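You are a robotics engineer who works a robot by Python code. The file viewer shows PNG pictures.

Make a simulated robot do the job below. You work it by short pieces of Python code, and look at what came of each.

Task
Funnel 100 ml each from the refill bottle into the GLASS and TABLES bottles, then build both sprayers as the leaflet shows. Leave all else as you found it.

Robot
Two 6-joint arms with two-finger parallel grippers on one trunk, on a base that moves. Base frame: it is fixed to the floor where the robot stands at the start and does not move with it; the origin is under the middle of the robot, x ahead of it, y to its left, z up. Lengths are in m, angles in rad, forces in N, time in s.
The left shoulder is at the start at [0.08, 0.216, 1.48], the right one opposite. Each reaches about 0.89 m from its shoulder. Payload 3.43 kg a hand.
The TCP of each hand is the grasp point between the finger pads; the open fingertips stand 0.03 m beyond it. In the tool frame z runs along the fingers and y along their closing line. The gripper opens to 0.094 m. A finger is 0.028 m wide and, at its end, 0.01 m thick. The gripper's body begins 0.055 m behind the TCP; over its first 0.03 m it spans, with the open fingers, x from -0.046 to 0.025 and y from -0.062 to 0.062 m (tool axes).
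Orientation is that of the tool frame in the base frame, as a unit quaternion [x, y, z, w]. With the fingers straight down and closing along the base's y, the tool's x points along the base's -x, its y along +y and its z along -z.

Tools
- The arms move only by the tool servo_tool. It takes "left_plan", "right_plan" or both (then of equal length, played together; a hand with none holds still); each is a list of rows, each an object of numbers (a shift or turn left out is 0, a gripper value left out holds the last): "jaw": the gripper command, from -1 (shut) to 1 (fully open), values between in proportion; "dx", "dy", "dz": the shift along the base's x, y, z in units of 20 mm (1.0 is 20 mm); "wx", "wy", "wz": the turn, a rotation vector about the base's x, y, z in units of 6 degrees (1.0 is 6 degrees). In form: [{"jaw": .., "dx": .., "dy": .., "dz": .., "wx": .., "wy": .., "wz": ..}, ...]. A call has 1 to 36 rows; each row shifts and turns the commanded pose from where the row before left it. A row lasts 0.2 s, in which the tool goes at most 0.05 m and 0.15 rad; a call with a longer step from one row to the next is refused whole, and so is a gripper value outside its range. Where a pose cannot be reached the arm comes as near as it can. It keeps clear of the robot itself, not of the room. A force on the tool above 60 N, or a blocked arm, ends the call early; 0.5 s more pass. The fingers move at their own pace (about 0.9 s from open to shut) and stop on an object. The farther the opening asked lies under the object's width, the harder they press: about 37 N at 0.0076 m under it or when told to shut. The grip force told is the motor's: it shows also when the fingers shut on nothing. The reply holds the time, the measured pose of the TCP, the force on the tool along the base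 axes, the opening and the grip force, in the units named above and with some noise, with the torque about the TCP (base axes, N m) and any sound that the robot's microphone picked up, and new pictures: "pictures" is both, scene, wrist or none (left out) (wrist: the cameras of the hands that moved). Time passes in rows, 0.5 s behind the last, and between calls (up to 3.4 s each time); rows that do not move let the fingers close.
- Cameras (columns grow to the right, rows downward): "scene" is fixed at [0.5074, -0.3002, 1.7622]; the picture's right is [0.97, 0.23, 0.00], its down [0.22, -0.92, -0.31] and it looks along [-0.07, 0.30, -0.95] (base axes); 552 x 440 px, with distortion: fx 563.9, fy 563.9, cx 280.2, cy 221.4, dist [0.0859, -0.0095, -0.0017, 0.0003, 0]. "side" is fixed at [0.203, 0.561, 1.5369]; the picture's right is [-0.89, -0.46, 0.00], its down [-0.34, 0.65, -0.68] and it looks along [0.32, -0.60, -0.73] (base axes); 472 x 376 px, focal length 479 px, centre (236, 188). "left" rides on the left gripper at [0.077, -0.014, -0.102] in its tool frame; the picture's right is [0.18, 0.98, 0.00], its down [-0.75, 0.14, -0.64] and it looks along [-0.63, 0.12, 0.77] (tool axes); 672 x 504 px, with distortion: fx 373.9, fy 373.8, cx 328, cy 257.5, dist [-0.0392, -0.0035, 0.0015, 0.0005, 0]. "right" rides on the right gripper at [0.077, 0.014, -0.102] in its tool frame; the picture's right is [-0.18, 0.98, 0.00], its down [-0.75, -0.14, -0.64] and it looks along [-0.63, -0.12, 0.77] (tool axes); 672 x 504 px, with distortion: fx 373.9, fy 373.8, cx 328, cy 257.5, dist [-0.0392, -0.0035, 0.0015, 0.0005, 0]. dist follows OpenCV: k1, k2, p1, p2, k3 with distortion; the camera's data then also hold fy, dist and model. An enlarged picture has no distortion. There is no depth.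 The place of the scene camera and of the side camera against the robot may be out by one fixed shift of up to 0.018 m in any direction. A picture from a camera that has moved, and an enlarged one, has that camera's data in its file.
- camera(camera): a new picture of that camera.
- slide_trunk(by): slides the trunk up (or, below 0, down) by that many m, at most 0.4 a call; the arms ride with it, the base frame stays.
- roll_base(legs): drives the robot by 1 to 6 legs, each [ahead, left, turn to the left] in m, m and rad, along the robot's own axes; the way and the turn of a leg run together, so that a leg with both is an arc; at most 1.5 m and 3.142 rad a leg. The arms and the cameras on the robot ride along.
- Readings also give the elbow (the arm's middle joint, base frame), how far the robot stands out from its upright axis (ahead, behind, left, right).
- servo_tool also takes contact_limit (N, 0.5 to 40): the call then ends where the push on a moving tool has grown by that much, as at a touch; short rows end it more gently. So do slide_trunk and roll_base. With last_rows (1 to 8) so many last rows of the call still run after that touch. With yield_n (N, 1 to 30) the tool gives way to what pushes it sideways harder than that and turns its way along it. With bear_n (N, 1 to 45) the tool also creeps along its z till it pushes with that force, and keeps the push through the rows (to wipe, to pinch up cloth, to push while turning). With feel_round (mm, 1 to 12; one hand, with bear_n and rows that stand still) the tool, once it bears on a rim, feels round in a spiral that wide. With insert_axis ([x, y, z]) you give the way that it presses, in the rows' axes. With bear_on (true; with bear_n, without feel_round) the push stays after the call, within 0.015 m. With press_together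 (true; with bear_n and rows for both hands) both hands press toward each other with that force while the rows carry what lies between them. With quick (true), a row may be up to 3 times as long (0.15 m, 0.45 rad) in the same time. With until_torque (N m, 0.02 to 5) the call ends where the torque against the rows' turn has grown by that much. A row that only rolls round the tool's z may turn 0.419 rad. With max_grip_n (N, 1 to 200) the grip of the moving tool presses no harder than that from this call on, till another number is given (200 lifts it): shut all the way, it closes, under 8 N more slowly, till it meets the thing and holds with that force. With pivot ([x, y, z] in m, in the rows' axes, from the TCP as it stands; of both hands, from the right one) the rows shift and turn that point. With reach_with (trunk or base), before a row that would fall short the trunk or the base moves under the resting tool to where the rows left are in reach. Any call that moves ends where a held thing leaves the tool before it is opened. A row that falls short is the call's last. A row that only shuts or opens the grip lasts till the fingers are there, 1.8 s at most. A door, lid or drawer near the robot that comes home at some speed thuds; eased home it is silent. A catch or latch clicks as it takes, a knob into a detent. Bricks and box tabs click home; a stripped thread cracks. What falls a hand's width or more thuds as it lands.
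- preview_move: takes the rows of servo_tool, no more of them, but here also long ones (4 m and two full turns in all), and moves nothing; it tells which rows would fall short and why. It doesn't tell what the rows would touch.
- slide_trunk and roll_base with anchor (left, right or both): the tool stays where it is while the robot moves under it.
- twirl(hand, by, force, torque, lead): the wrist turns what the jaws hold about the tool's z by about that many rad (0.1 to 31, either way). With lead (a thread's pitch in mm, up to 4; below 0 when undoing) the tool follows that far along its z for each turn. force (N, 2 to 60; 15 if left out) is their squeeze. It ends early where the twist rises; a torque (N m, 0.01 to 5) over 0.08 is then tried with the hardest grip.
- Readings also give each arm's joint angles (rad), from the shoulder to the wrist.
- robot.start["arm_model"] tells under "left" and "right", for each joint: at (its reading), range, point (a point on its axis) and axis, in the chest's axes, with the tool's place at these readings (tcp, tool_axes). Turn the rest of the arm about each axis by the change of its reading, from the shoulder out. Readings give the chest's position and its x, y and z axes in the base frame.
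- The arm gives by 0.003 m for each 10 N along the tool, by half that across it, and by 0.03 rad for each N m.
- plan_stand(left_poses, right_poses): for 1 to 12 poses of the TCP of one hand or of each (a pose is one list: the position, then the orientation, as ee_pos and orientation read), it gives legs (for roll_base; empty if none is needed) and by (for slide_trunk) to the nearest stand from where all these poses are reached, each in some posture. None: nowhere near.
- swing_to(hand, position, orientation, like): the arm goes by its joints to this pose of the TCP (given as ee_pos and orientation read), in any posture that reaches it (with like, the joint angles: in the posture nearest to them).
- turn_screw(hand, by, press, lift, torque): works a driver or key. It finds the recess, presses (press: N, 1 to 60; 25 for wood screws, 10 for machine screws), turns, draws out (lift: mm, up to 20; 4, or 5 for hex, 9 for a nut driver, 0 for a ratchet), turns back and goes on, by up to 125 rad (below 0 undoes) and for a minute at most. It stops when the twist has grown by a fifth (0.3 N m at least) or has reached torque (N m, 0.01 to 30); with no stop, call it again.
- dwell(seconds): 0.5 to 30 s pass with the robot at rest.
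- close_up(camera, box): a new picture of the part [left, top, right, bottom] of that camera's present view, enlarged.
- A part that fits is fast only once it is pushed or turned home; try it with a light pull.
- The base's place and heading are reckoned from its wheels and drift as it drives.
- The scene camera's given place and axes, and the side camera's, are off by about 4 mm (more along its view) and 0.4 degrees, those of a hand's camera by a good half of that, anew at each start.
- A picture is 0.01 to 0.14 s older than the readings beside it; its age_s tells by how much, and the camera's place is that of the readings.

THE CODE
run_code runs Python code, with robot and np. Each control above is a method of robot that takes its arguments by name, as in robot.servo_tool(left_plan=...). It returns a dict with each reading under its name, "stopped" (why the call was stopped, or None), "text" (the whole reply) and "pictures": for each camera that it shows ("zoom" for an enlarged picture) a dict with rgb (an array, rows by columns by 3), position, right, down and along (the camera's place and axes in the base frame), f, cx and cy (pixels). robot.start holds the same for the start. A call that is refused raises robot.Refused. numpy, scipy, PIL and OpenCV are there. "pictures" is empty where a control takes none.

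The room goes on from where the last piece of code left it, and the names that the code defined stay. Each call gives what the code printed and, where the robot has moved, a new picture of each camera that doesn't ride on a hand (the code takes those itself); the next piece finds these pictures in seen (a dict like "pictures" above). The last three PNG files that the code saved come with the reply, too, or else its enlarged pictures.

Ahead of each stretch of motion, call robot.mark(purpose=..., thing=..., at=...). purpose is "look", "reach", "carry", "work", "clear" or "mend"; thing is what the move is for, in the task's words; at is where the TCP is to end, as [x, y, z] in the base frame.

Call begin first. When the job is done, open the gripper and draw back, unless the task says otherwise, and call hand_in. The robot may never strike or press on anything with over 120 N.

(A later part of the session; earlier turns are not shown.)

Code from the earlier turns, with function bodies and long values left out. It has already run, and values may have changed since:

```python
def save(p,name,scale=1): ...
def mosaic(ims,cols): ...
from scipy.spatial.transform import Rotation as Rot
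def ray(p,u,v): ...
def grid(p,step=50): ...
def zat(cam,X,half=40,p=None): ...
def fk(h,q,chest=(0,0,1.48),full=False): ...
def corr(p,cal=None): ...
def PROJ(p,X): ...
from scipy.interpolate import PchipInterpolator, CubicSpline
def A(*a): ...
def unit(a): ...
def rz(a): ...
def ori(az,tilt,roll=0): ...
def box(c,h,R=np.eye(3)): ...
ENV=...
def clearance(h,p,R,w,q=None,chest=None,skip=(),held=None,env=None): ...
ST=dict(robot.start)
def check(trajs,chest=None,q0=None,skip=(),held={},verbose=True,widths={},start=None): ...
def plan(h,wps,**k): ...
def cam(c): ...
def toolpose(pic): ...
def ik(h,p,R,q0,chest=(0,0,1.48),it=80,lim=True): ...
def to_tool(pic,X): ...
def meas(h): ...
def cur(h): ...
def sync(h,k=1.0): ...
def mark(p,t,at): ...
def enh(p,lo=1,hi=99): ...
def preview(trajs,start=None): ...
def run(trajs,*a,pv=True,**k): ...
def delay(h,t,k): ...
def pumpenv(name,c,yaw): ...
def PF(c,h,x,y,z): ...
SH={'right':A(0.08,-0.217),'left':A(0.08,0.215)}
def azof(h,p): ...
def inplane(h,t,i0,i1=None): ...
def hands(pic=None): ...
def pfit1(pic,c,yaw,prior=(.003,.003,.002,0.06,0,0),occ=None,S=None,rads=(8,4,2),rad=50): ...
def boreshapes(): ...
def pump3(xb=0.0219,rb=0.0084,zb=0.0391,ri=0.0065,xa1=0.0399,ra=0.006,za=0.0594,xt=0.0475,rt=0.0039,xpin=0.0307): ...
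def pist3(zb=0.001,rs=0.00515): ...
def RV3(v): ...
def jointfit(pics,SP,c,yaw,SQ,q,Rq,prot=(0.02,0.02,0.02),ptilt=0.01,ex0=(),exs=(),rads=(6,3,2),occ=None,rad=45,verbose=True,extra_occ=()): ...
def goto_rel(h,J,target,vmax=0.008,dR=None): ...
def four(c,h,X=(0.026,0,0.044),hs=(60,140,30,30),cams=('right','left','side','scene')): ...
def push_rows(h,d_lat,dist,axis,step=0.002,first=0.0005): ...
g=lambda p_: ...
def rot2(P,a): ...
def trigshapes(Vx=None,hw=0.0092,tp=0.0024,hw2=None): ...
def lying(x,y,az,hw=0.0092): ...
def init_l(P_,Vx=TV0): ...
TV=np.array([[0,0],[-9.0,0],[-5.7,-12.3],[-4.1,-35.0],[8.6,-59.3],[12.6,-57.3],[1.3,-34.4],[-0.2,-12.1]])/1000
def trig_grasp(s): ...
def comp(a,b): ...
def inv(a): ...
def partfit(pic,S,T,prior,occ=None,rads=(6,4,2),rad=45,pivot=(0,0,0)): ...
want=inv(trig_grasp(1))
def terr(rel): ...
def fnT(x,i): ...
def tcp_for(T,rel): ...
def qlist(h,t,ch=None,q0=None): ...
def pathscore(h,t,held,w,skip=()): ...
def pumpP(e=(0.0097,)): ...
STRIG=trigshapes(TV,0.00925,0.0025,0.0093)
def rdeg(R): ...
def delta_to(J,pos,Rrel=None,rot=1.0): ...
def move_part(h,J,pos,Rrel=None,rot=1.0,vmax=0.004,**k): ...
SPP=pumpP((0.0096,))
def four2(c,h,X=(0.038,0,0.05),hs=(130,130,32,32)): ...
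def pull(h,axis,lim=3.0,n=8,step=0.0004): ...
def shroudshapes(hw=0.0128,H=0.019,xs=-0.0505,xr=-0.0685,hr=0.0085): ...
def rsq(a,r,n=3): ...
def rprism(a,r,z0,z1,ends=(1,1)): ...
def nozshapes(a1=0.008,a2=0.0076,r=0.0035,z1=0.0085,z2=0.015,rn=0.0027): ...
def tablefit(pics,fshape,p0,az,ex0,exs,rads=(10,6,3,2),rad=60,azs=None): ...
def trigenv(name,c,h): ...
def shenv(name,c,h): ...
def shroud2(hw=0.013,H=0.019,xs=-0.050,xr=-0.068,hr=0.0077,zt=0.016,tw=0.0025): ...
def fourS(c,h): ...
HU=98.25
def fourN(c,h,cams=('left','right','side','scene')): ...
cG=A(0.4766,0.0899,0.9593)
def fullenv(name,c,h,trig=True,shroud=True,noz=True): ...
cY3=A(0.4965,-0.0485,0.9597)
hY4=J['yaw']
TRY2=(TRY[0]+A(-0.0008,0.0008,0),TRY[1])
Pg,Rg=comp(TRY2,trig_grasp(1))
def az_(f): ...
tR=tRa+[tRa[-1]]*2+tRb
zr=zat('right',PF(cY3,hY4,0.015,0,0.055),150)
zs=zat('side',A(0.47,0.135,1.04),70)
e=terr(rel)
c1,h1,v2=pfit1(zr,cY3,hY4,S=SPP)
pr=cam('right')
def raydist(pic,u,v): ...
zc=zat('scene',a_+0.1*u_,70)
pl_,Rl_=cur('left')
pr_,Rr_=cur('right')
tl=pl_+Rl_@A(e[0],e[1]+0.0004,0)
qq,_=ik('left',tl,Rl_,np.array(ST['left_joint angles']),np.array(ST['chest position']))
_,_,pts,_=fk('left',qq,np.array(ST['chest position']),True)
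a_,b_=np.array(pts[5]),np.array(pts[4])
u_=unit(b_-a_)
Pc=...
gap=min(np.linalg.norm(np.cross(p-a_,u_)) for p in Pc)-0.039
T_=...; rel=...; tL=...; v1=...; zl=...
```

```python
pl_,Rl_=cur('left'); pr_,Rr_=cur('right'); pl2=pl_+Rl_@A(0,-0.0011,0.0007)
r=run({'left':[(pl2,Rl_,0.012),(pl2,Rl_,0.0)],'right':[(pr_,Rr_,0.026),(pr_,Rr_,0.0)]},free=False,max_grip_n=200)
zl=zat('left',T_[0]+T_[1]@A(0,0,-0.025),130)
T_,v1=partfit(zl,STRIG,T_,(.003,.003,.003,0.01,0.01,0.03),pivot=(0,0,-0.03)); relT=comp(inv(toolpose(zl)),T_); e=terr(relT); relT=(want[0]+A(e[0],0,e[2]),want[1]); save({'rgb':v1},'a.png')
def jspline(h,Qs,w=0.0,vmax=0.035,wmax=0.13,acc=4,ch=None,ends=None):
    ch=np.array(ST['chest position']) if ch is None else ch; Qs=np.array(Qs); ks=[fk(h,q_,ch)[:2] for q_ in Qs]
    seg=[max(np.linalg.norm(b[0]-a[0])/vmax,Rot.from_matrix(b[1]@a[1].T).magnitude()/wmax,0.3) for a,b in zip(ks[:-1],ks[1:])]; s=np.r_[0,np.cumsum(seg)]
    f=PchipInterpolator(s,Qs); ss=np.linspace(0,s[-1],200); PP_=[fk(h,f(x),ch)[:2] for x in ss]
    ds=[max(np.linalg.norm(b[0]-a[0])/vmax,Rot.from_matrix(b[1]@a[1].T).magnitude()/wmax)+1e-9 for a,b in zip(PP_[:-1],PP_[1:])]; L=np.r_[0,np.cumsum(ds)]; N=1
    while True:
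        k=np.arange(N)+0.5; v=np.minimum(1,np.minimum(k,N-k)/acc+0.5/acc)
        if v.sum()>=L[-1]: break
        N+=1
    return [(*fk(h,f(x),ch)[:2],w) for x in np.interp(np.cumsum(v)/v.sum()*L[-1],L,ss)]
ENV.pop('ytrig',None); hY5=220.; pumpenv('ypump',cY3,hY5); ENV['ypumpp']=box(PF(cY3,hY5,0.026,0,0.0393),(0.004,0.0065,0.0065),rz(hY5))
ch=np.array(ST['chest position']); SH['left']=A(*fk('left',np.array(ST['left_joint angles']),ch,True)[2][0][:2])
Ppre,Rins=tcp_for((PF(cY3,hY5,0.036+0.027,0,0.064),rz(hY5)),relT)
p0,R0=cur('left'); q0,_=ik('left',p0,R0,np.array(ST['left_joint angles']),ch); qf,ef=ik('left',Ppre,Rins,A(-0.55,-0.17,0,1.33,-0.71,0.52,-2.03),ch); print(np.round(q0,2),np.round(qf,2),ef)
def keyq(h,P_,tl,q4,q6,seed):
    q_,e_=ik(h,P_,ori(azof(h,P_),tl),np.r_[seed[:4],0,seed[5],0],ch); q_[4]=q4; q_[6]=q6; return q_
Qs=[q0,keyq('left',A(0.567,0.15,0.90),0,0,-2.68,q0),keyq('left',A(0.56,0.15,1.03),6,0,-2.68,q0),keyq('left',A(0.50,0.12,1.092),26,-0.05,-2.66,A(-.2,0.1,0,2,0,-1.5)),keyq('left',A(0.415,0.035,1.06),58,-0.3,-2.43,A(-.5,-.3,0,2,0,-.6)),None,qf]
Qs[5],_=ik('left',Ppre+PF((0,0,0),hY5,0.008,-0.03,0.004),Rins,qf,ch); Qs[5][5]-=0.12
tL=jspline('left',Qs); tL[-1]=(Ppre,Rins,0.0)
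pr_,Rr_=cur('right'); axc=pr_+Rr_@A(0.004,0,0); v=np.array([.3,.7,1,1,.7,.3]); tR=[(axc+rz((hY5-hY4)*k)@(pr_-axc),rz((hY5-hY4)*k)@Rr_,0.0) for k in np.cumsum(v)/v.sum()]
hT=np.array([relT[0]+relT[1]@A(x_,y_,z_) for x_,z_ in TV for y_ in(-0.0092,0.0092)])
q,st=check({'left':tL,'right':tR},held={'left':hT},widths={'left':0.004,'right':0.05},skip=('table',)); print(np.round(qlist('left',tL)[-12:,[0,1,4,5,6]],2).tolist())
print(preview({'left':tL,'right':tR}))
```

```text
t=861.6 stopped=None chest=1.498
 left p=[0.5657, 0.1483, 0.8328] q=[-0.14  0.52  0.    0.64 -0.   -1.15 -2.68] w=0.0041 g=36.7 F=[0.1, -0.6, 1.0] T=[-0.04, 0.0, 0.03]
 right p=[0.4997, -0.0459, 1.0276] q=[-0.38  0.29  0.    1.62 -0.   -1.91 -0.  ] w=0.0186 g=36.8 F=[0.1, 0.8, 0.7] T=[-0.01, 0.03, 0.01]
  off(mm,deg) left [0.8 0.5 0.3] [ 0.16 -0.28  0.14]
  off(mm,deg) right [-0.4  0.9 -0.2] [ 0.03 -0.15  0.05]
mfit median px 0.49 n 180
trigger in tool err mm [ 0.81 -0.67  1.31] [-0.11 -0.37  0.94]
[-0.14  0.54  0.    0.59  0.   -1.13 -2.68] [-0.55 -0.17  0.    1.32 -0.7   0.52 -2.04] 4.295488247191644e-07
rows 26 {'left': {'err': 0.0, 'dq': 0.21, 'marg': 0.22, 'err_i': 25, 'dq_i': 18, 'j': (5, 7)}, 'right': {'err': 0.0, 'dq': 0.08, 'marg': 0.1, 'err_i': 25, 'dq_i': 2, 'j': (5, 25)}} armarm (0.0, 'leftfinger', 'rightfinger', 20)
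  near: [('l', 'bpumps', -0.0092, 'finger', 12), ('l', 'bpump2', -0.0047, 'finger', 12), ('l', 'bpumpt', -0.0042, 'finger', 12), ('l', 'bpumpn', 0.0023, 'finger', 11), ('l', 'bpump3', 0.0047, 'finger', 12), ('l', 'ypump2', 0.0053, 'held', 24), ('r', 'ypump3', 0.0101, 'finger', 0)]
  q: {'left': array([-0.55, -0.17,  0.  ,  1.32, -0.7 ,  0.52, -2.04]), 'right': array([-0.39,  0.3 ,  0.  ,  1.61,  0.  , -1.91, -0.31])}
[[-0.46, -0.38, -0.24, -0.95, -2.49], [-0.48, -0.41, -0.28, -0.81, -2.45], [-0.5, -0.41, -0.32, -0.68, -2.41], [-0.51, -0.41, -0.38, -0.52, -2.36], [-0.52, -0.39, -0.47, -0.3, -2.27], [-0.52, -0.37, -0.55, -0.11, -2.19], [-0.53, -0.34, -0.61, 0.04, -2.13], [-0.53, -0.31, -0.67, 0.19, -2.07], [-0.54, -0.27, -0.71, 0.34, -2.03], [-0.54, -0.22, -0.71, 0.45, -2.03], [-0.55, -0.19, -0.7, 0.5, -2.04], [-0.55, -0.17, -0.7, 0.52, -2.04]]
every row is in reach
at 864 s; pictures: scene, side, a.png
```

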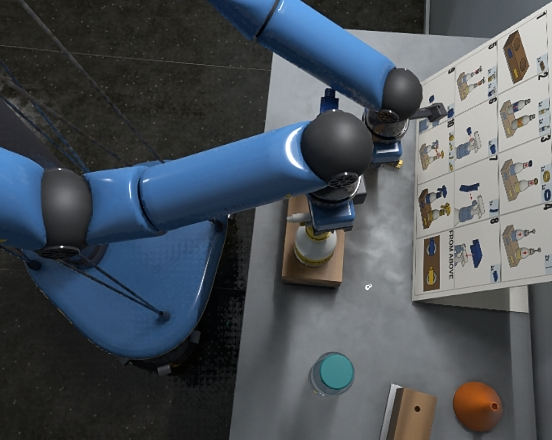

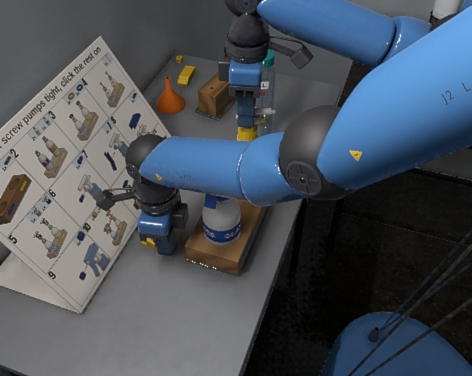

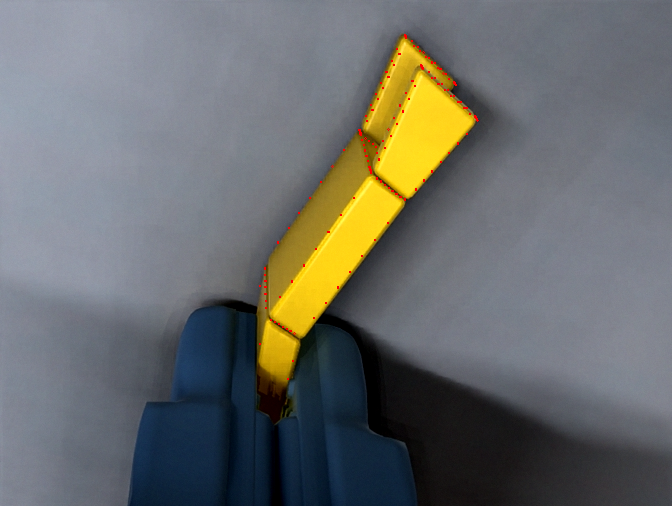

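```python
for q_ in Qs: print(np.round(q_,2),np.round(fk('left',q_,ch)[0],3))
print([np.round(t_[0],3).tolist() for t_ in tL])
```

```text
[-0.14  0.54  0.    0.59  0.   -1.13 -2.68] [0.565 0.148 0.833]
[-0.13  0.42  0.    1.02  0.   -1.44 -2.68] [0.567 0.15  0.9  ]
[-0.14  0.33  0.    1.57  0.   -1.8  -2.68] [0.56 0.15 1.03]
[-0.22  0.04  0.    2.09 -0.05 -1.68 -2.66] [0.502 0.13  1.092]
[-0.49 -0.41  0.    2.16 -0.3  -0.73 -2.43] [0.433 0.071 1.066]
[-0.54 -0.25  0.    1.41 -0.71  0.4  -2.03] [ 0.411 -0.045  0.957]
[-0.55 -0.17  0.    1.32 -0.7   0.52 -2.04] [ 0.427 -0.074  0.973]
[[0.566, 0.148, 0.841], [0.567, 0.149, 0.858], [0.566, 0.15, 0.884], [0.568, 0.15, 0.918], [0.565, 0.15, 0.952], [0.561, 0.15, 0.986], [0.559, 0.15, 1.02], [0.558, 0.148, 1.052], [0.544, 0.141, 1.079], [0.518, 0.133, 1.097], [0.49, 0.127, 1.081], [0.467, 0.119, 1.058], [0.444, 0.108, 1.038], [0.431, 0.098, 1.034], [0.426, 0.088, 1.04], [0.428, 0.077, 1.054], [0.437, 0.067, 1.074], [0.446, 0.054, 1.083], [0.451, 0.036, 1.069], [0.448, 0.016, 1.042], [0.44, -0.001, 1.013], [0.429, -0.017, 0.986], [0.415, -0.037, 0.962], [0.414, -0.056, 0.96], [0.422, -0.068, 0.968], [0.427, -0.074, 0.973]]
at 864 s; pictures: none, as the robot has not moved
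```

```python
def ikpos(h,P_,q,ch):
    q=np.array(q,float)
    for it in range(30):
        p=fk(h,q,ch)[0]; e_=P_-p
        if np.linalg.norm(e_)<1e-6: break
        Jm=np.stack([(fk(h,q+1e-5*np.eye(7)[k],ch)[0]-p)/1e-5 for k in(0,1,3)],1); d_=np.linalg.solve(Jm,e_); q[[0,1,3]]+=d_*min(1,0.3/np.abs(d_).max())
    return q
def wspline(h,q0,keys,w=0.0,vmax=0.035,wmax=0.13,acc=4,ch=None):
    "keys: (position,(q4,q5,q6))"
    ch=np.array(ST['chest position']) if ch is None else ch
    Pk=[fk(h,q0,ch)[0]]+[k[0] for k in keys]; Wk=[q0[4:]]+[np.array(k[1]) for k in keys]; qs=[q0]
    for P_,W_ in zip(Pk[1:],Wk[1:]): qs.append(ikpos(h,P_,np.r_[qs[-1][:4],W_],ch))
    ks=[fk(h,q_,ch)[:2] for q_ in qs]; st_=lambda a,b:max(np.linalg.norm(b[0]-a[0])/vmax,Rot.from_matrix(b[1]@a[1].T).magnitude()/wmax)+1e-9
    s=np.r_[0,np.cumsum([max(st_(a,b),0.3) for a,b in zip(ks[:-1],ks[1:])])]; f=PchipInterpolator(s,np.c_[Pk,Wk]); ss=np.linspace(0,s[-1],120); q=q0; qq=[]
    for x in ss: y=f(x); q=ikpos(h,y[:3],np.r_[q[:4],y[3:]],ch); qq.append(q)
    PP_=[fk(h,q_,ch)[:2] for q_ in qq]; L=np.r_[0,np.cumsum([st_(a,b) for a,b in zip(PP_[:-1],PP_[1:])])]; N=1
    while True:
        k=np.arange(N)+0.5; v=np.minimum(1,np.minimum(k,N-k)/acc+0.5/acc)
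        if v.sum()>=L[-1]: break
        N+=1
    g=PchipInterpolator(L,np.array(qq)); return [(*fk(h,g(x),ch)[:2],w) for x in np.cumsum(v)/v.sum()*L[-1]]
keys=[(A(0.567,0.15,0.90),(0,-1.44,-2.68)),(A(0.556,0.148,1.03),(0,-1.76,-2.68)),(A(0.49,0.115,1.088),(-0.04,-1.55,-2.66)),(A(0.41,0.035,1.055),(-0.25,-0.65,-2.47)),(Ppre+PF((0,0,0),hY5,0.012,-0.035,0.012),(-0.6,0.25,-2.13)),(Ppre,qf[4:])]
tL=wspline('left',q0,keys); tL[-1]=(Ppre,Rins,0.0)
q,st=check({'left':tL,'right':tR},held={'left':hT},widths={'left':0.004,'right':0.02},skip=('table','ypump3')); Q=qlist('left',tL)
for t_,q_ in zip(tL,Q): print(np.round(t_[0],3),np.round(q_,2),clearance('left',t_[0],t_[1],0.004,q_,ch,('table',),hT)[0])
print(preview({'left':tL,'right':tR}))
```

```text
rows 25 {'left': {'err': 0.1087, 'dq': 1.78, 'marg': 0.0, 'err_i': 13, 'dq_i': 24, 'j': (3, 5)}, 'right': {'err': 0.0, 'dq': 0.08, 'marg': 0.1, 'err_i': 24, 'dq_i': 2, 'j': (5, 24)}} armarm (-0.053, 'leftwrist', 'rightwrist', 14)
  near: [('l', 'bpumps', -0.0064, 'held', 12), ('l', 'bpump2', -0.0006, 'held', 11), ('r', 'ypump2', -0.0005, 'finger', 0), ('l', 'ypump2', 0.0066, 'held', 24), ('l', 'bpumpn', 0.0073, 'fore', 0), ('r', 'ypumpp', 0.0095, 'finger', 0), ('l', 'bpump3', 0.0104, 'held', 13)]
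  q: {'left': array([-0.55, -0.17,  0.  ,  1.32, -0.7 ,  0.52, -2.04]), 'right': array([-0.39,  0.3 ,  0.  ,  1.61,  0.  , -1.91, -0.31])}
[0.565 0.148 0.837] [-0.14  0.57  0.    0.55  0.   -1.15 -2.68] (0.0073, 'bpumpn', 'fore')
[0.566 0.149 0.849] [-0.14  0.62  0.    0.51  0.   -1.22 -2.68] (0.0219, 'bpumps', 'fore')
[0.567 0.15  0.872] [-0.13  0.68  0.    0.46  0.   -1.33 -2.68] (0.0244, 'rack', 'finger')
[0.567 0.15  0.905] [-0.13  0.77  0.    0.37 -0.   -1.46 -2.68] (0.027, 'leaflet', 'cam')
[0.566 0.15  0.939] [-0.13  0.86  0.    0.29  0.   -1.57 -2.68] (0.0331, 'leaflet', 'cam')
[0.564 0.149 0.973] [-0.14  0.92  0.    0.25  0.   -1.69 -2.68] (0.0422, 'leaflet', 'cam')
[0.56  0.149 1.006] [-0.14  0.92  0.    0.33 -0.   -1.86 -2.68] (0.0504, 'leaflet', 'cam')
[0.553 0.147 1.039] [-0.14  0.92  0.    0.41 -0.   -2.01 -2.68] (0.0421, 'bpumps', 'finger')
[0.533 0.138 1.064] [-0.17  1.01  0.    0.25 -0.01 -2.01 -2.68] (0.0251, 'bpumps', 'held')
[0.508 0.126 1.082] [-0.22  1.    0.    0.25 -0.03 -2.01 -2.68] (0.0216, 'bpumps', 'held')
[0.48  0.108 1.087] [-0.28  0.99  0.    0.25 -0.06 -2.01 -2.68] (0.007, 'bpumps', 'held')
[0.457 0.091 1.083] [-0.36  0.98  0.    0.25 -0.1  -2.01 -2.68] (-0.0046, 'bpumps', 'held')
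[0.44  0.076 1.076] [-0.43  0.83  0.    0.51 -0.13 -2.01 -2.69] (-0.0064, 'bpumps', 'held')
[0.426 0.061 1.069] [-0.48  0.48  0.    1.14 -0.18 -2.01 -2.74] (0.0043, 'bpumps', 'held')
[0.415 0.047 1.061] [-0.54  0.29  0.    1.49 -0.2  -2.01 -2.77] (0.0161, 'bpumps', 'held')
[0.409 0.032 1.053] [-0.58  0.21  0.    1.66 -0.19 -2.01 -2.78] (0.0353, 'bpumps', 'held')
[0.405 0.015 1.042] [-0.62  0.16  0.    1.77 -0.16 -2.01 -2.77] (0.0518, 'ypump', 'held')
[ 0.401 -0.003  1.028] [-0.65  0.14  0.    1.82 -0.11 -1.99 -2.76] (0.0368, 'ypump', 'held')
[ 0.398 -0.021  1.013] [-0.66  0.09  0.    1.84 -0.05 -1.85 -2.74] (0.0267, 'ypump3', 'held')
[ 0.396 -0.037  0.999] [-0.66  0.05  0.    1.83  0.03 -1.71 -2.72] (0.0234, 'ypumpp', 'held')
[ 0.395 -0.051  0.987] [-0.65  0.01  0.    1.82  0.11 -1.57 -2.72] (0.0282, 'ypumpp', 'held')
[ 0.4   -0.062  0.98 ] [-0.62 -0.01  0.    1.8   0.2  -1.44 -2.73] (0.0313, 'ypumpp', 'held')
[ 0.412 -0.068  0.976] [-0.58 -0.01  0.    1.77  0.27 -1.33 -2.75] (0.0265, 'ypumpp', 'held')
[ 0.422 -0.072  0.974] [-0.56 -0.01  0.    1.74  0.32 -1.27 -2.78] (0.0245, 'ypumpp', 'held')
[ 0.427 -0.074  0.973] [-0.55 -0.17  0.    1.32 -0.7   0.52 -2.04] (0.0066, 'ypump2', 'held')
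left hand would fall short: row 8, 9, 10, 11, 12, 13, 14, 15, 16, 17, 18, 19, 20, 21, 22, 23, 24, 25 (row 8: joint 5 at its end (1 is at the shoulder); short by 0.011 m and 0.017 rad; another posture of the arm reaches the last pose; with reach_with the robot looks for a place from which the rows are in reach)
at 868 s; pictures: scene, side
```

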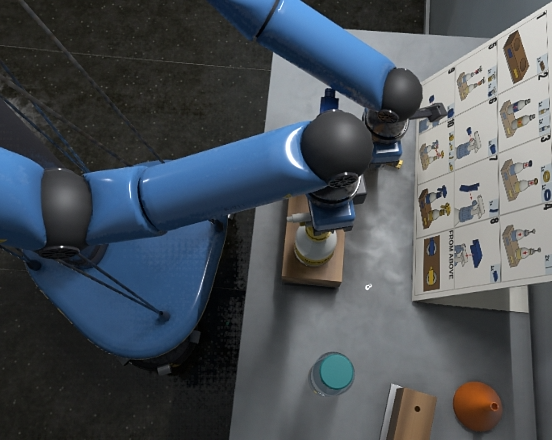

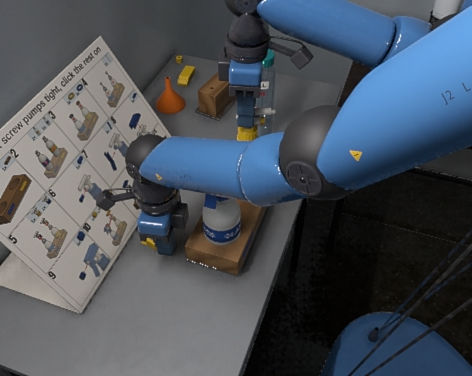

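```python
def pars(h,P_,R_,roll_near=0):
    z_=R_[:,2]; tl=np.rad2deg(np.arccos(np.clip(-z_[2],-1,1))); a_=azof(h,P_); da=((np.rad2deg(np.arctan2(z_[1],z_[0]))-a_+180)%360-180) if tl>3 else 0
    M=ori(a_+da,tl).T@R_; ro=np.rad2deg(np.arctan2(M[1,0],M[0,0])); ro+=360*np.round((roll_near-ro)/360); return (tl if tl>3 else 0),da,ro
def pspline(h,keys,w0=0.0,vmax=0.035,wmax=0.13,acc=4,end=None):
    "keys: (position,(tilt,daz,roll)[,width]), the first is the start"
    mk=lambda y:(y[:3],ori(azof(h,y[:3])+y[4],y[3],y[5]),float(y[6]))
    Y=np.array([np.r_[k[0],k[1],k[2] if len(k)>2 else w0] for k in keys]); ks=[mk(y) for y in Y]
    st_=lambda a,b:max(np.linalg.norm(b[0]-a[0])/vmax,Rot.from_matrix(b[1]@a[1].T).magnitude()/wmax)+1e-9
    s=np.r_[0,np.cumsum([max(st_(a,b),0.3) for a,b in zip(ks[:-1],ks[1:])])]; f=PchipInterpolator(s,Y); ss=np.linspace(0,s[-1],300); PP_=[mk(f(x)) for x in ss]
    L=np.r_[0,np.cumsum([st_(a,b) for a,b in zip(PP_[:-1],PP_[1:])])]; N=1
    while True:
        k=np.arange(N)+0.5; v=np.minimum(1,np.minimum(k,N-k)/acc+0.5/acc)
        if v.sum()>=L[-1]: break
        N+=1
    T=[mk(f(x)) for x in np.interp(np.cumsum(v)/v.sum()*L[-1],L,ss)]
    if end is not None: T[-1]=(end[0],end[1],T[-1][2])
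    return T
a0_=pars('left',p0,R0); a1_=pars('left',Ppre,Rins,a0_[2]); print(a0_,a1_); r0_,r1_=a0_[2],a1_[2]
keys=[(p0,a0_),(A(0.567,0.15,0.90),(0,0,r0_)),(A(0.556,0.148,1.03),(7,0,r0_)),(A(0.49,0.115,1.088),(30,0,r0_)),(A(0.415,0.04,1.06),(58,0,0.5*(r0_+r1_))),(Ppre+PF((0,0,0),hY5,0.012,-0.04,0.015),(82,-2,r1_)),(Ppre,a1_)]
tL=pspline('left',keys,end=(Ppre,Rins))
q,st=check({'left':tL,'right':tR},held={'left':hT},widths={'left':0.004,'right':0.02},skip=('table','ypump3')); Q=qlist('left',tL)
for t_,q_ in zip(tL,Q): print(np.round(t_[0],3),np.round(q_,2),clearance('left',t_[0],t_[1],0.004,q_,ch,('table',),hT)[0])
print(preview({'left':tL,'right':tR}))
```

```text
(0, 0, np.float64(153.77686213537876)) (np.float64(90.0), np.float64(-10.194492728259718), np.float64(153.04782106877104))
rows 22 {'left': {'err': 0.0018, 'dq': 0.74, 'marg': 0.0, 'err_i': 17, 'dq_i': 18, 'j': (6, 17)}, 'right': {'err': 0.0, 'dq': 0.08, 'marg': 0.1, 'err_i': 21, 'dq_i': 2, 'j': (5, 21)}} armarm (0.0389, 'leftfinger', 'rightbody', 15)
  near: [('r', 'ypump2', -0.0005, 'finger', 0), ('l', 'bpumpn', 0.0051, 'fore', 0), ('l', 'ypump2', 0.0066, 'held', 21), ('l', 'bpumps', 0.0085, 'fore', 0), ('l', 'bpump2', 0.009, 'fore', 0), ('r', 'ypumpp', 0.0095, 'finger', 0), ('l', 'bpumpt', 0.0134, 'fore', 0)]
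  q: {'left': array([-0.55, -0.17,  0.  ,  1.32, -0.7 ,  0.52, -2.04]), 'right': array([-0.39,  0.3 ,  0.  ,  1.61,  0.  , -1.91, -0.31])}
[0.565 0.148 0.841] [-0.14  0.51  0.    0.67 -0.   -1.18 -2.68] (0.0051, 'bpumpn', 'fore')
[0.566 0.149 0.858] [-0.14  0.48  0.    0.79 -0.   -1.27 -2.68] (0.0146, 'bpumpn', 'fore')
[0.567 0.15  0.883] [-0.13  0.44  0.    0.94 -0.   -1.38 -2.68] (0.03, 'rack', 'finger')
[0.567 0.15  0.917] [-0.13  0.4   0.    1.1  -0.   -1.51 -2.68] (0.0388, 'bpumps', 'motor')
[0.565 0.15  0.951] [-0.13  0.37  0.    1.26 -0.   -1.61 -2.68] (0.0362, 'bpumps', 'motor')
[0.563 0.149 0.985] [-0.14  0.35  0.    1.4  -0.   -1.7  -2.68] (0.0349, 'bpumps', 'motor')
[0.558 0.148 1.019] [-0.14  0.32  0.    1.55  0.   -1.77 -2.68] (0.0515, 'bpumps', 'motor')
[0.546 0.144 1.049] [-0.15  0.26  0.    1.73  0.   -1.8  -2.68] (0.0524, 'bpumps', 'finger')
[0.526 0.135 1.071] [-0.18  0.16  0.    1.91  0.   -1.76 -2.68] (0.0373, 'bpumps', 'finger')
[0.505 0.124 1.084] [-0.21  0.06  0.    2.06  0.   -1.68 -2.68] (0.027, 'bpumps', 'finger')
[0.485 0.112 1.088] [-0.25 -0.05  0.    2.15  0.   -1.55 -2.68] (0.0237, 'bpumps', 'finger')
[0.465 0.097 1.085] [-0.3  -0.17  0.    2.21  0.   -1.37 -2.68] (0.0208, 'bpumps', 'finger')
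[0.445 0.08  1.078] [-0.35 -0.27  0.    2.23  0.   -1.17 -2.68] (0.0182, 'bpumps', 'finger')
[0.428 0.061 1.07 ] [-0.42 -0.36  0.    2.22  0.   -0.96 -2.68] (0.0243, 'bpumps', 'finger')
[0.416 0.041 1.061] [-0.48 -0.42  0.    2.17  0.   -0.74 -2.68] (0.0323, 'bpumps', 'finger')
[0.407 0.019 1.047] [-0.54 -0.44  0.    2.08  0.01 -0.52 -2.68] (0.0491, 'bpumps', 'finger')
[ 0.4   -0.005  1.027] [-0.59 -0.43  0.    1.94  0.05 -0.29 -2.73] (0.0533, 'ypump2', 'held')
[ 0.394 -0.029  1.005] [-0.65 -0.4   0.    1.79  0.32 -0.07 -3.  ] (0.0345, 'ypump2', 'held')
[ 0.392 -0.051  0.987] [-0.67 -0.34  0.    1.61 -0.42  0.17 -2.27] (0.0248, 'ypump2', 'held')
[ 0.404 -0.064  0.979] [-0.63 -0.26  0.    1.48 -0.55  0.34 -2.16] (0.0147, 'ypump2', 'held')
[ 0.419 -0.071  0.975] [-0.57 -0.2   0.    1.38 -0.66  0.46 -2.07] (0.009, 'ypump2', 'held')
[ 0.427 -0.074  0.973] [-0.55 -0.17  0.    1.32 -0.7   0.52 -2.04] (0.0066, 'ypump2', 'held')
left hand would fall short: row 19, 20, 21, 22 (row 19: joint 6 at its end (1 is at the shoulder); short by 0.024 m and 0.122 rad; another posture of the arm reaches the last pose; with reach_with the robot looks for a place from which the rows are in reach)
at 871 s; pictures: scene, side
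```

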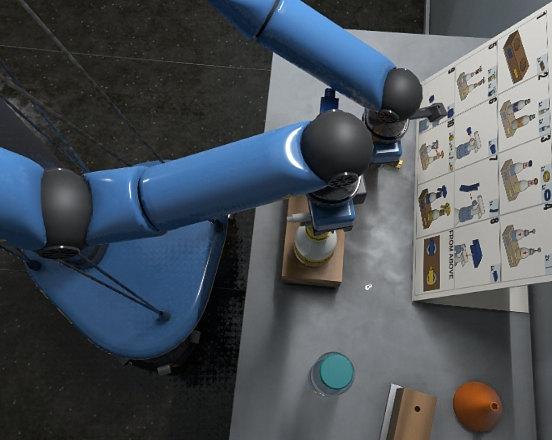

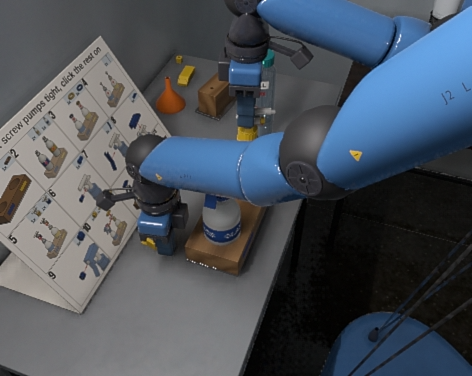

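```python
keys=[(p0,a0_),(A(0.567,0.15,0.90),(0,0,r0_)),(A(0.556,0.148,1.03),(7,0,r0_)),(A(0.49,0.115,1.09),(30,0,r0_)),(A(0.415,0.04,1.063),(58,0,r0_)),(Ppre+PF((0,0,0),hY5,0.012,-0.04,0.013),(85,0,r1_)),(Ppre,a1_)]
tL=pspline('left',keys,end=(Ppre,Rins)); tRd=delay('right',tR,6)
q,st=check({'left':tL,'right':tRd},held={'left':hT},widths={'left':0.004,'right':0.02},skip=('table','ypump3')); print(np.round(qlist('left',tL)[-7:,4:],2).tolist())
pv=preview({'left':tL,'right':tRd}); print(pv)
if 'every row' in pv:
    mark('carry','yellow trigger',Ppre)
    r=run({'left':tL,'right':tRd})
    Xw=PF(cY3,hY5,0.043,0,0.048)
    pics=[zat('left',Xw,150),zat('right',PF(cY3,hY5,0.04,0,0.058),150),zat('side',Xw,32),zat('scene',Xw,38)]
    save(mosaic([enh(z_)['rgb'] for z_ in pics],2),'a.png')
```

```text
rows 22 {'left': {'err': 0.0, 'dq': 0.39, 'marg': 0.21, 'err_i': 21, 'dq_i': 19, 'j': (5, 7)}, 'right': {'err': 0.0, 'dq': 0.08, 'marg': 0.1, 'err_i': 21, 'dq_i': 8, 'j': (5, 21)}} armarm (0.0368, 'leftfinger', 'rightbody', 14)
  near: [('r', 'ypump2', -0.0009, 'finger', 0), ('l', 'bpumpn', 0.0052, 'fore', 0), ('l', 'ypump2', 0.0066, 'held', 21), ('l', 'bpumps', 0.0085, 'fore', 0), ('l', 'bpump2', 0.0091, 'fore', 0), ('r', 'ypumpp', 0.0091, 'finger', 0), ('l', 'bpumpt', 0.0134, 'fore', 0)]
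  q: {'left': array([-0.55, -0.17,  0.  ,  1.32, -0.7 ,  0.52, -2.04]), 'right': array([-0.39,  0.3 ,  0.  ,  1.61,  0.  , -1.91, -0.31])}
[[0.0, -0.49, -2.68], [0.0, -0.24, -2.68], [-0.2, 0.0, -2.47], [-0.0, 0.25, -2.67], [-0.39, 0.38, -2.31], [-0.61, 0.47, -2.11], [-0.7, 0.52, -2.04]]
every row is in reach
t=879.9 stopped=None chest=1.498
 left p=[0.4267, -0.0732, 0.9726] q=[-0.55 -0.17  0.    1.34 -0.71  0.52 -2.02] w=0.0041 g=37.2 F=[0.0, -0.7, -0.1] T=[0.01, 0.01, 0.03]
 right p=[0.4992, -0.0454, 1.0276] q=[-0.39  0.29  0.    1.62 -0.   -1.91 -0.32] w=0.0186 g=37.0 F=[-0.4, -0.2, 0.0] T=[0.02, -0.02, 0.01]
  off(mm,deg) left [ 0.1  0.5 -0.3] [-0.29  0.05 -0.21]
  off(mm,deg) right [-0.3  0.3 -0.2] [ 0.06 -0.14  0.11]
at 881 s; pictures: scene, side, a.png
```

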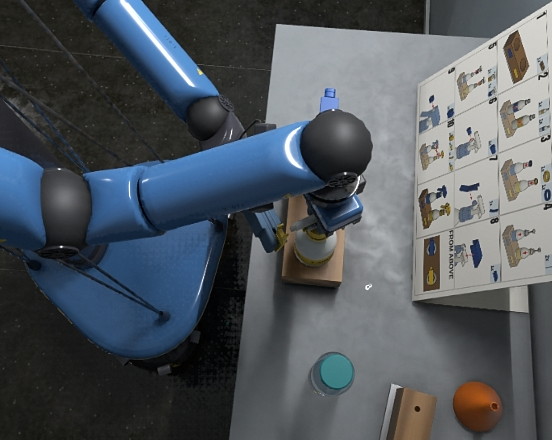

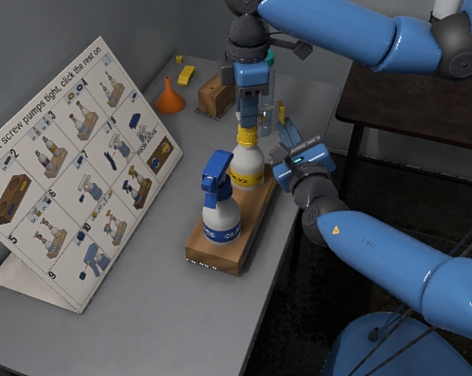

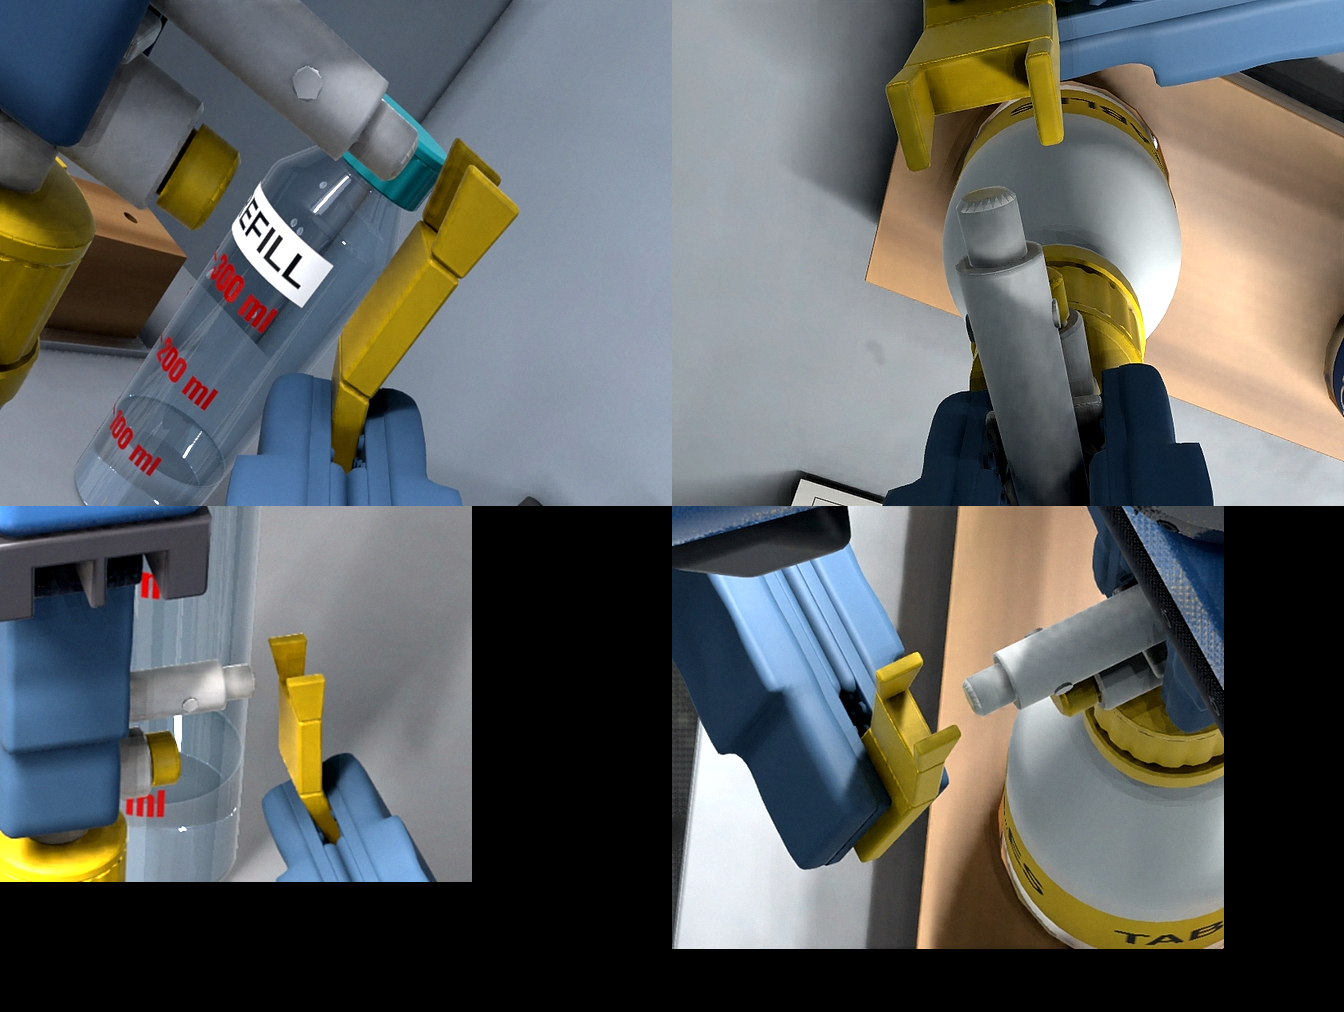

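```python
Tq=comp(meas('left'),relT)
J=jointfit(pics,pumpP,cY3+A(0,0,0.0003),hY5,STRIG,Tq[0],Tq[1],ex0=(0.0097,),exs=(0.001,),rads=(8,5,3,2)); print('rot',rdeg(J['Rrel']))
ok=abs(J['rel'][1])<0.003 and abs(J['rel'][2]-0.064)<0.003 and abs(J['ex'][0]-0.0096)<0.0005
save(mosaic(J['views'],2),'a.png')
if ok:
    q_,Rq_=move_part('left',J,(0.0515,0,0.0638),rot=0.8)
    pics=four2(J['c'],J['yaw'])
    J=jointfit(pics,SPP,J['c'],J['yaw'],STRIG,q_,Rq_,rads=(8,5,3,2),rad=30); print('rot',rdeg(J['Rrel'])); save(mosaic(J['views'],2),'a.png')
```

```text
first rel [-0.9  1.4  2.3] [np.float64(0.43), np.float64(0.24), np.float64(0.33), np.float64(0.22)] pic shifts [[-0.7, 0.6, -3.4], [0.4, -0.7, 0.0], [-0.7, 0.1, -0.5], [-0.6, -1.4, -0.4]]
mfit median px 0.49 n 1591
pump [ 0.4962 -0.0492  0.9587] 219.88 up [0.001  0.0008 1.    ] | part in pump frame mm [62.24 -2.02 65.78] extras [9.58]
rot [-0.18 -0.27 -0.19]
t=885.8 stopped=None chest=1.498
 left p=[0.4355, -0.0669, 0.9718] q=[-0.52 -0.15  0.    1.31 -0.75  0.55 -2.  ] w=0.0041 g=36.8 F=[-1.1, 0.5, -0.3] T=[0.02, 0.02, 0.0]
  off(mm,deg) left [-0.9  1.4  1.1] [-0.09 -0.16 -0.41]
first rel [-0.3 -0.6 -0.5] [np.float64(0.41), np.float64(0.05), np.float64(0.42), np.float64(0.19)] pic shifts [[0.3, 0.2, 0.2], [0.9, -0.0, 0.3], [-0.1, -0.2, 0.1], [-0.3, -0.5, -0.1]]
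mfit median px 0.50 n 1502
pump [ 0.4963 -0.0494  0.9594] 220.01 up [-0.0003 -0.0004  1.    ] | part in pump frame mm [52.09  0.23 63.7 ] extras []
rot [-0.03  0.09 -0.26]
at 887 s; pictures: scene, side, a.png
```

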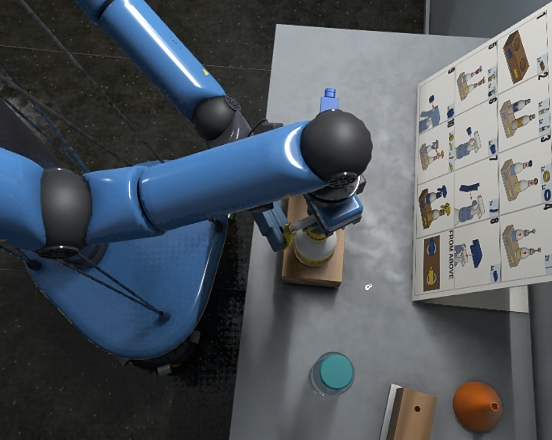

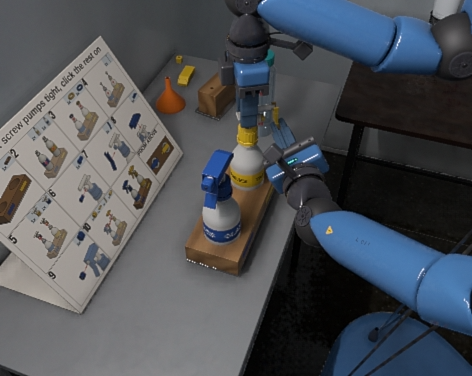

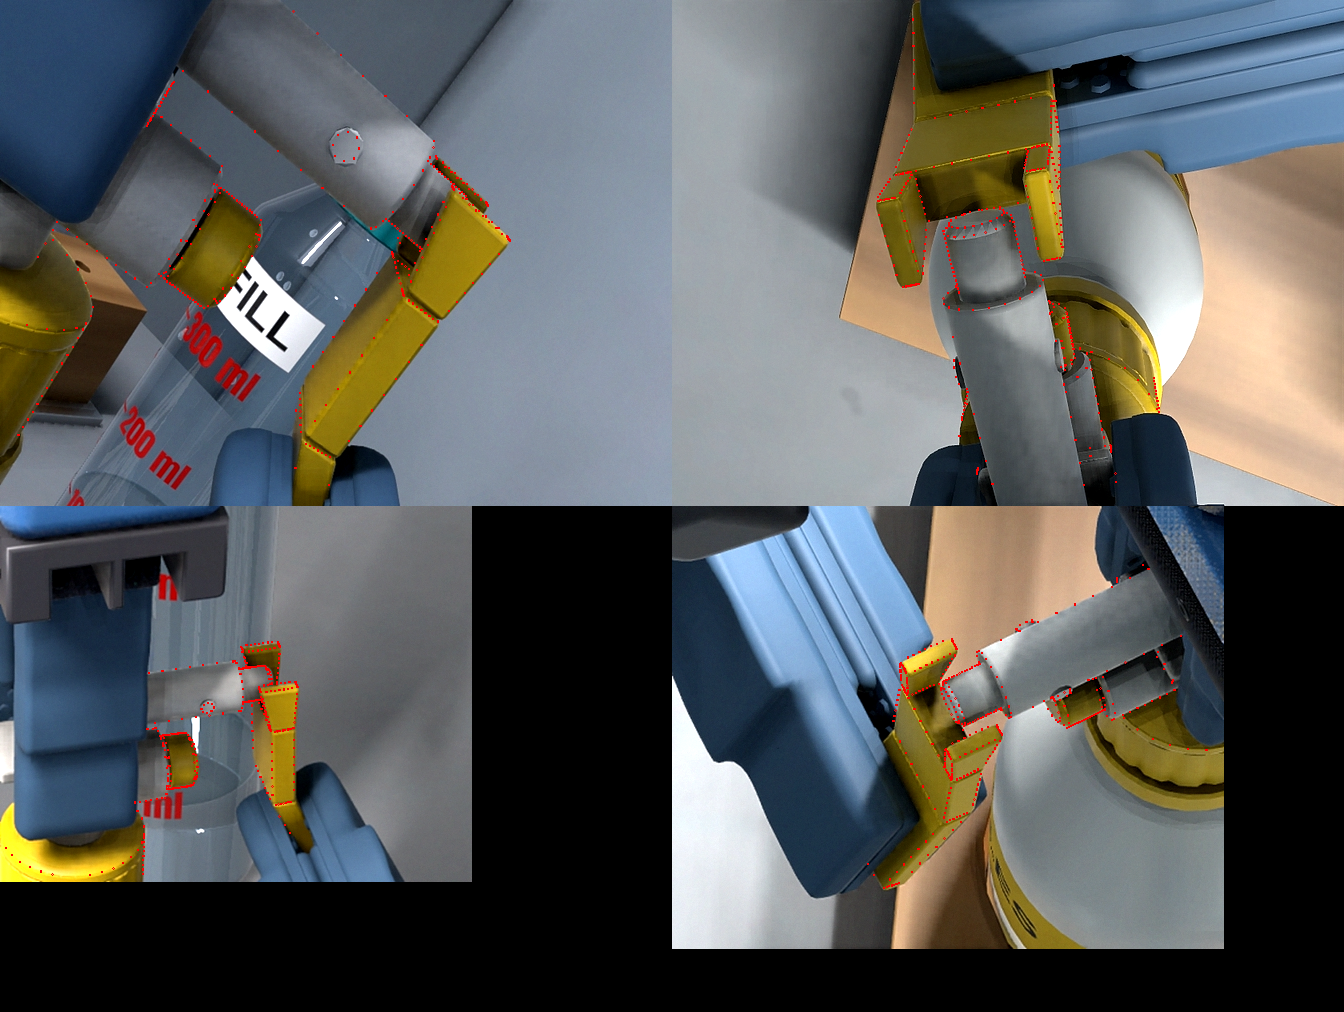

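```python
ax=-J['Rc'][:,0]; pm0=meas('left')[0]; ph0=meas('right')[0]
mark('work','yellow trigger',cur('left')[0]+0.016*ax)
t=push_rows('left',J['Rc']@A(0,-0.00015,0.0002),0.0215,ax,step=0.0018)
r=run({'left':t+[t[-1]]},contact_limit=12,free=False); print(ST['right_force'],'adv',(meas('left')[0]-pm0)@ax,'holder moved',(meas('right')[0]-ph0)@ax)
snapped='snap' in r['text']; adv=(meas('left')[0]-pm0)@ax
if snapped and r['stopped']: sync('right'); r=pull('left',ax,3.0)
pics=four2(J['c'],J['yaw'],X=(0.03,0,0.05))
q_=J['c']+J['Rc']@A(0.036 if snapped else 0.052-adv,0,0.064)
J3=jointfit(pics,SPP,J['c'],J['yaw'],STRIG,q_,J['Rq'],rads=(8,5,3,2),rad=40); print('rot',rdeg(J3['Rrel'])); save(mosaic(J3['views'],2),'a.png')
```

```text
t=890.0 stopped=None chest=1.498
 left p=[0.4486, -0.0564, 0.972] q=[-0.44 -0.13  0.    1.29 -0.86  0.6  -1.91] w=0.0041 g=37.5 F=[-9.4, -6.9, -0.3] T=[0.07, -0.11, -0.13]
 heard: snap
  off(mm,deg) left [-4.1 -2.1  1.1] [ 0.05 -0.33 -0.86]
[5.7, 5.1, -0.4] adv 0.01678450488650484 holder moved 0.00018952695752663855
first rel [-0.2 -0.  -0.3] [np.float64(0.23), np.float64(0.2), np.float64(0.31), np.float64(0.24)] pic shifts [[2.7, 1.8, -1.9], [1.0, 0.3, 0.4], [1.1, 1.0, -0.6], [0.6, 0.5, 0.1]]
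mfit median px 0.50 n 1360
pump [ 0.4973 -0.0481  0.9595] 219.7 up [ 0.0017 -0.003   1.    ] | part in pump frame mm [36.23 -0.1  63.81] extras []
rot [0.12 0.39 0.12]
at 891 s; pictures: scene, side, a.png
```

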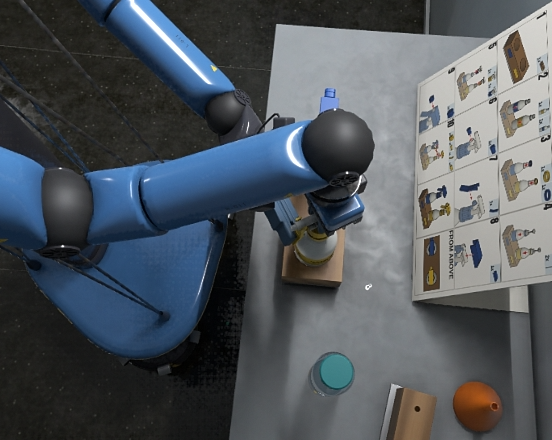

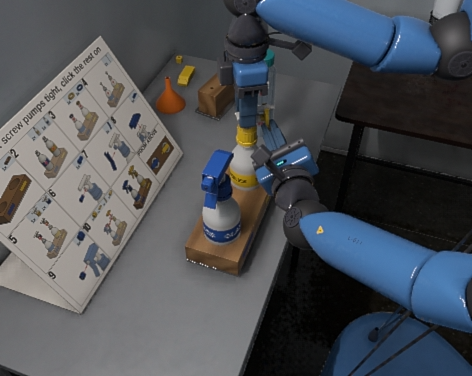

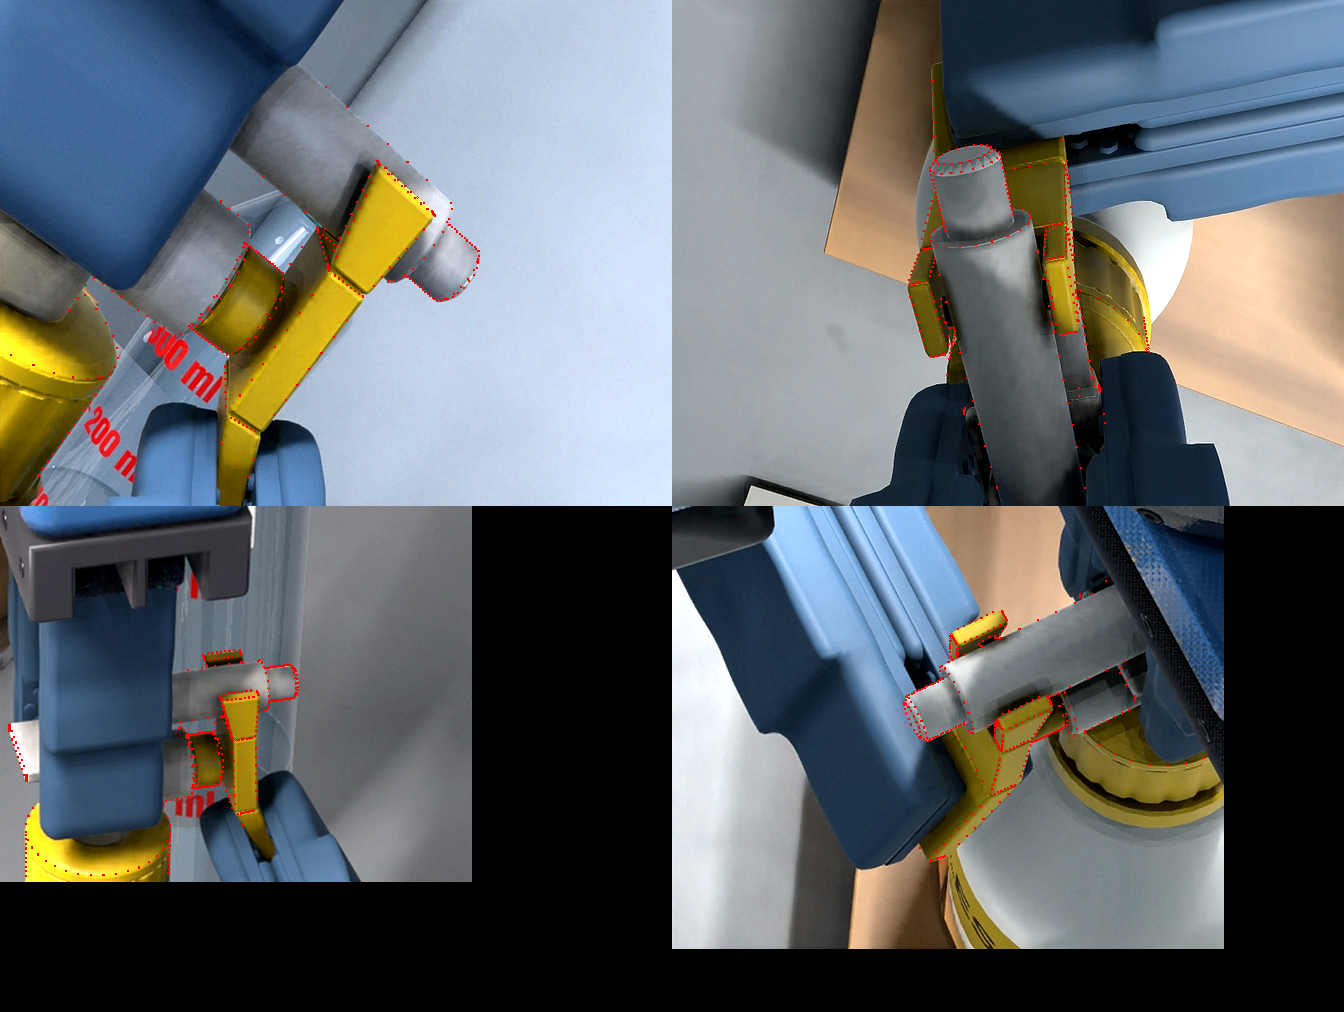

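```python
p,R=cur('left')
r=run({'left':[(p-ax*s,R,0.0) for s in (0.002,0.0036,0.0046)]},free=False)
f=np.array(ST['left_force'])@ax; print('along',f)
r=pull('left',ax,max(2.5,2.2-f),n=10); print(ST['right_force'])
```

```text
t=895.7 stopped=None chest=1.498
 left p=[0.4488, -0.0573, 0.9721] q=[-0.46 -0.14  0.    1.29 -0.82  0.58 -1.94] w=0.0041 g=37.1 F=[-1.5, -0.6, 1.3] T=[-0.03, -0.02, -0.05]
  off(mm,deg) left [-0.4 -0.   1.2] [-0.09 -0.25 -0.02]
along -1.5339800887278123
t=898.4 stopped=stopped in row 10 (left hand): the force on the tool changed by as much as was asked; the commanded pose now lies on the row's line, as far along as the tool got chest=1.498
 left p=[0.4467, -0.0595, 0.9723] q=[-0.47 -0.14  0.    1.3  -0.8   0.57 -1.95] w=0.0041 g=37.0 F=[-0.3, 0.1, 1.1] T=[0.01, 0.04, -0.02]
 stopped in row 10 (left hand): the force on the tool changed by as much as was asked; the commanded pose now lies on the row's line, as far along as the tool got
  off(mm,deg) left [0.6 0.4 1.4] [-0.17 -0.08  0.15]
moved out 0.0030227646916232225
[0.7, 0.0, 0.7]
at 898 s; pictures: scene, side
```

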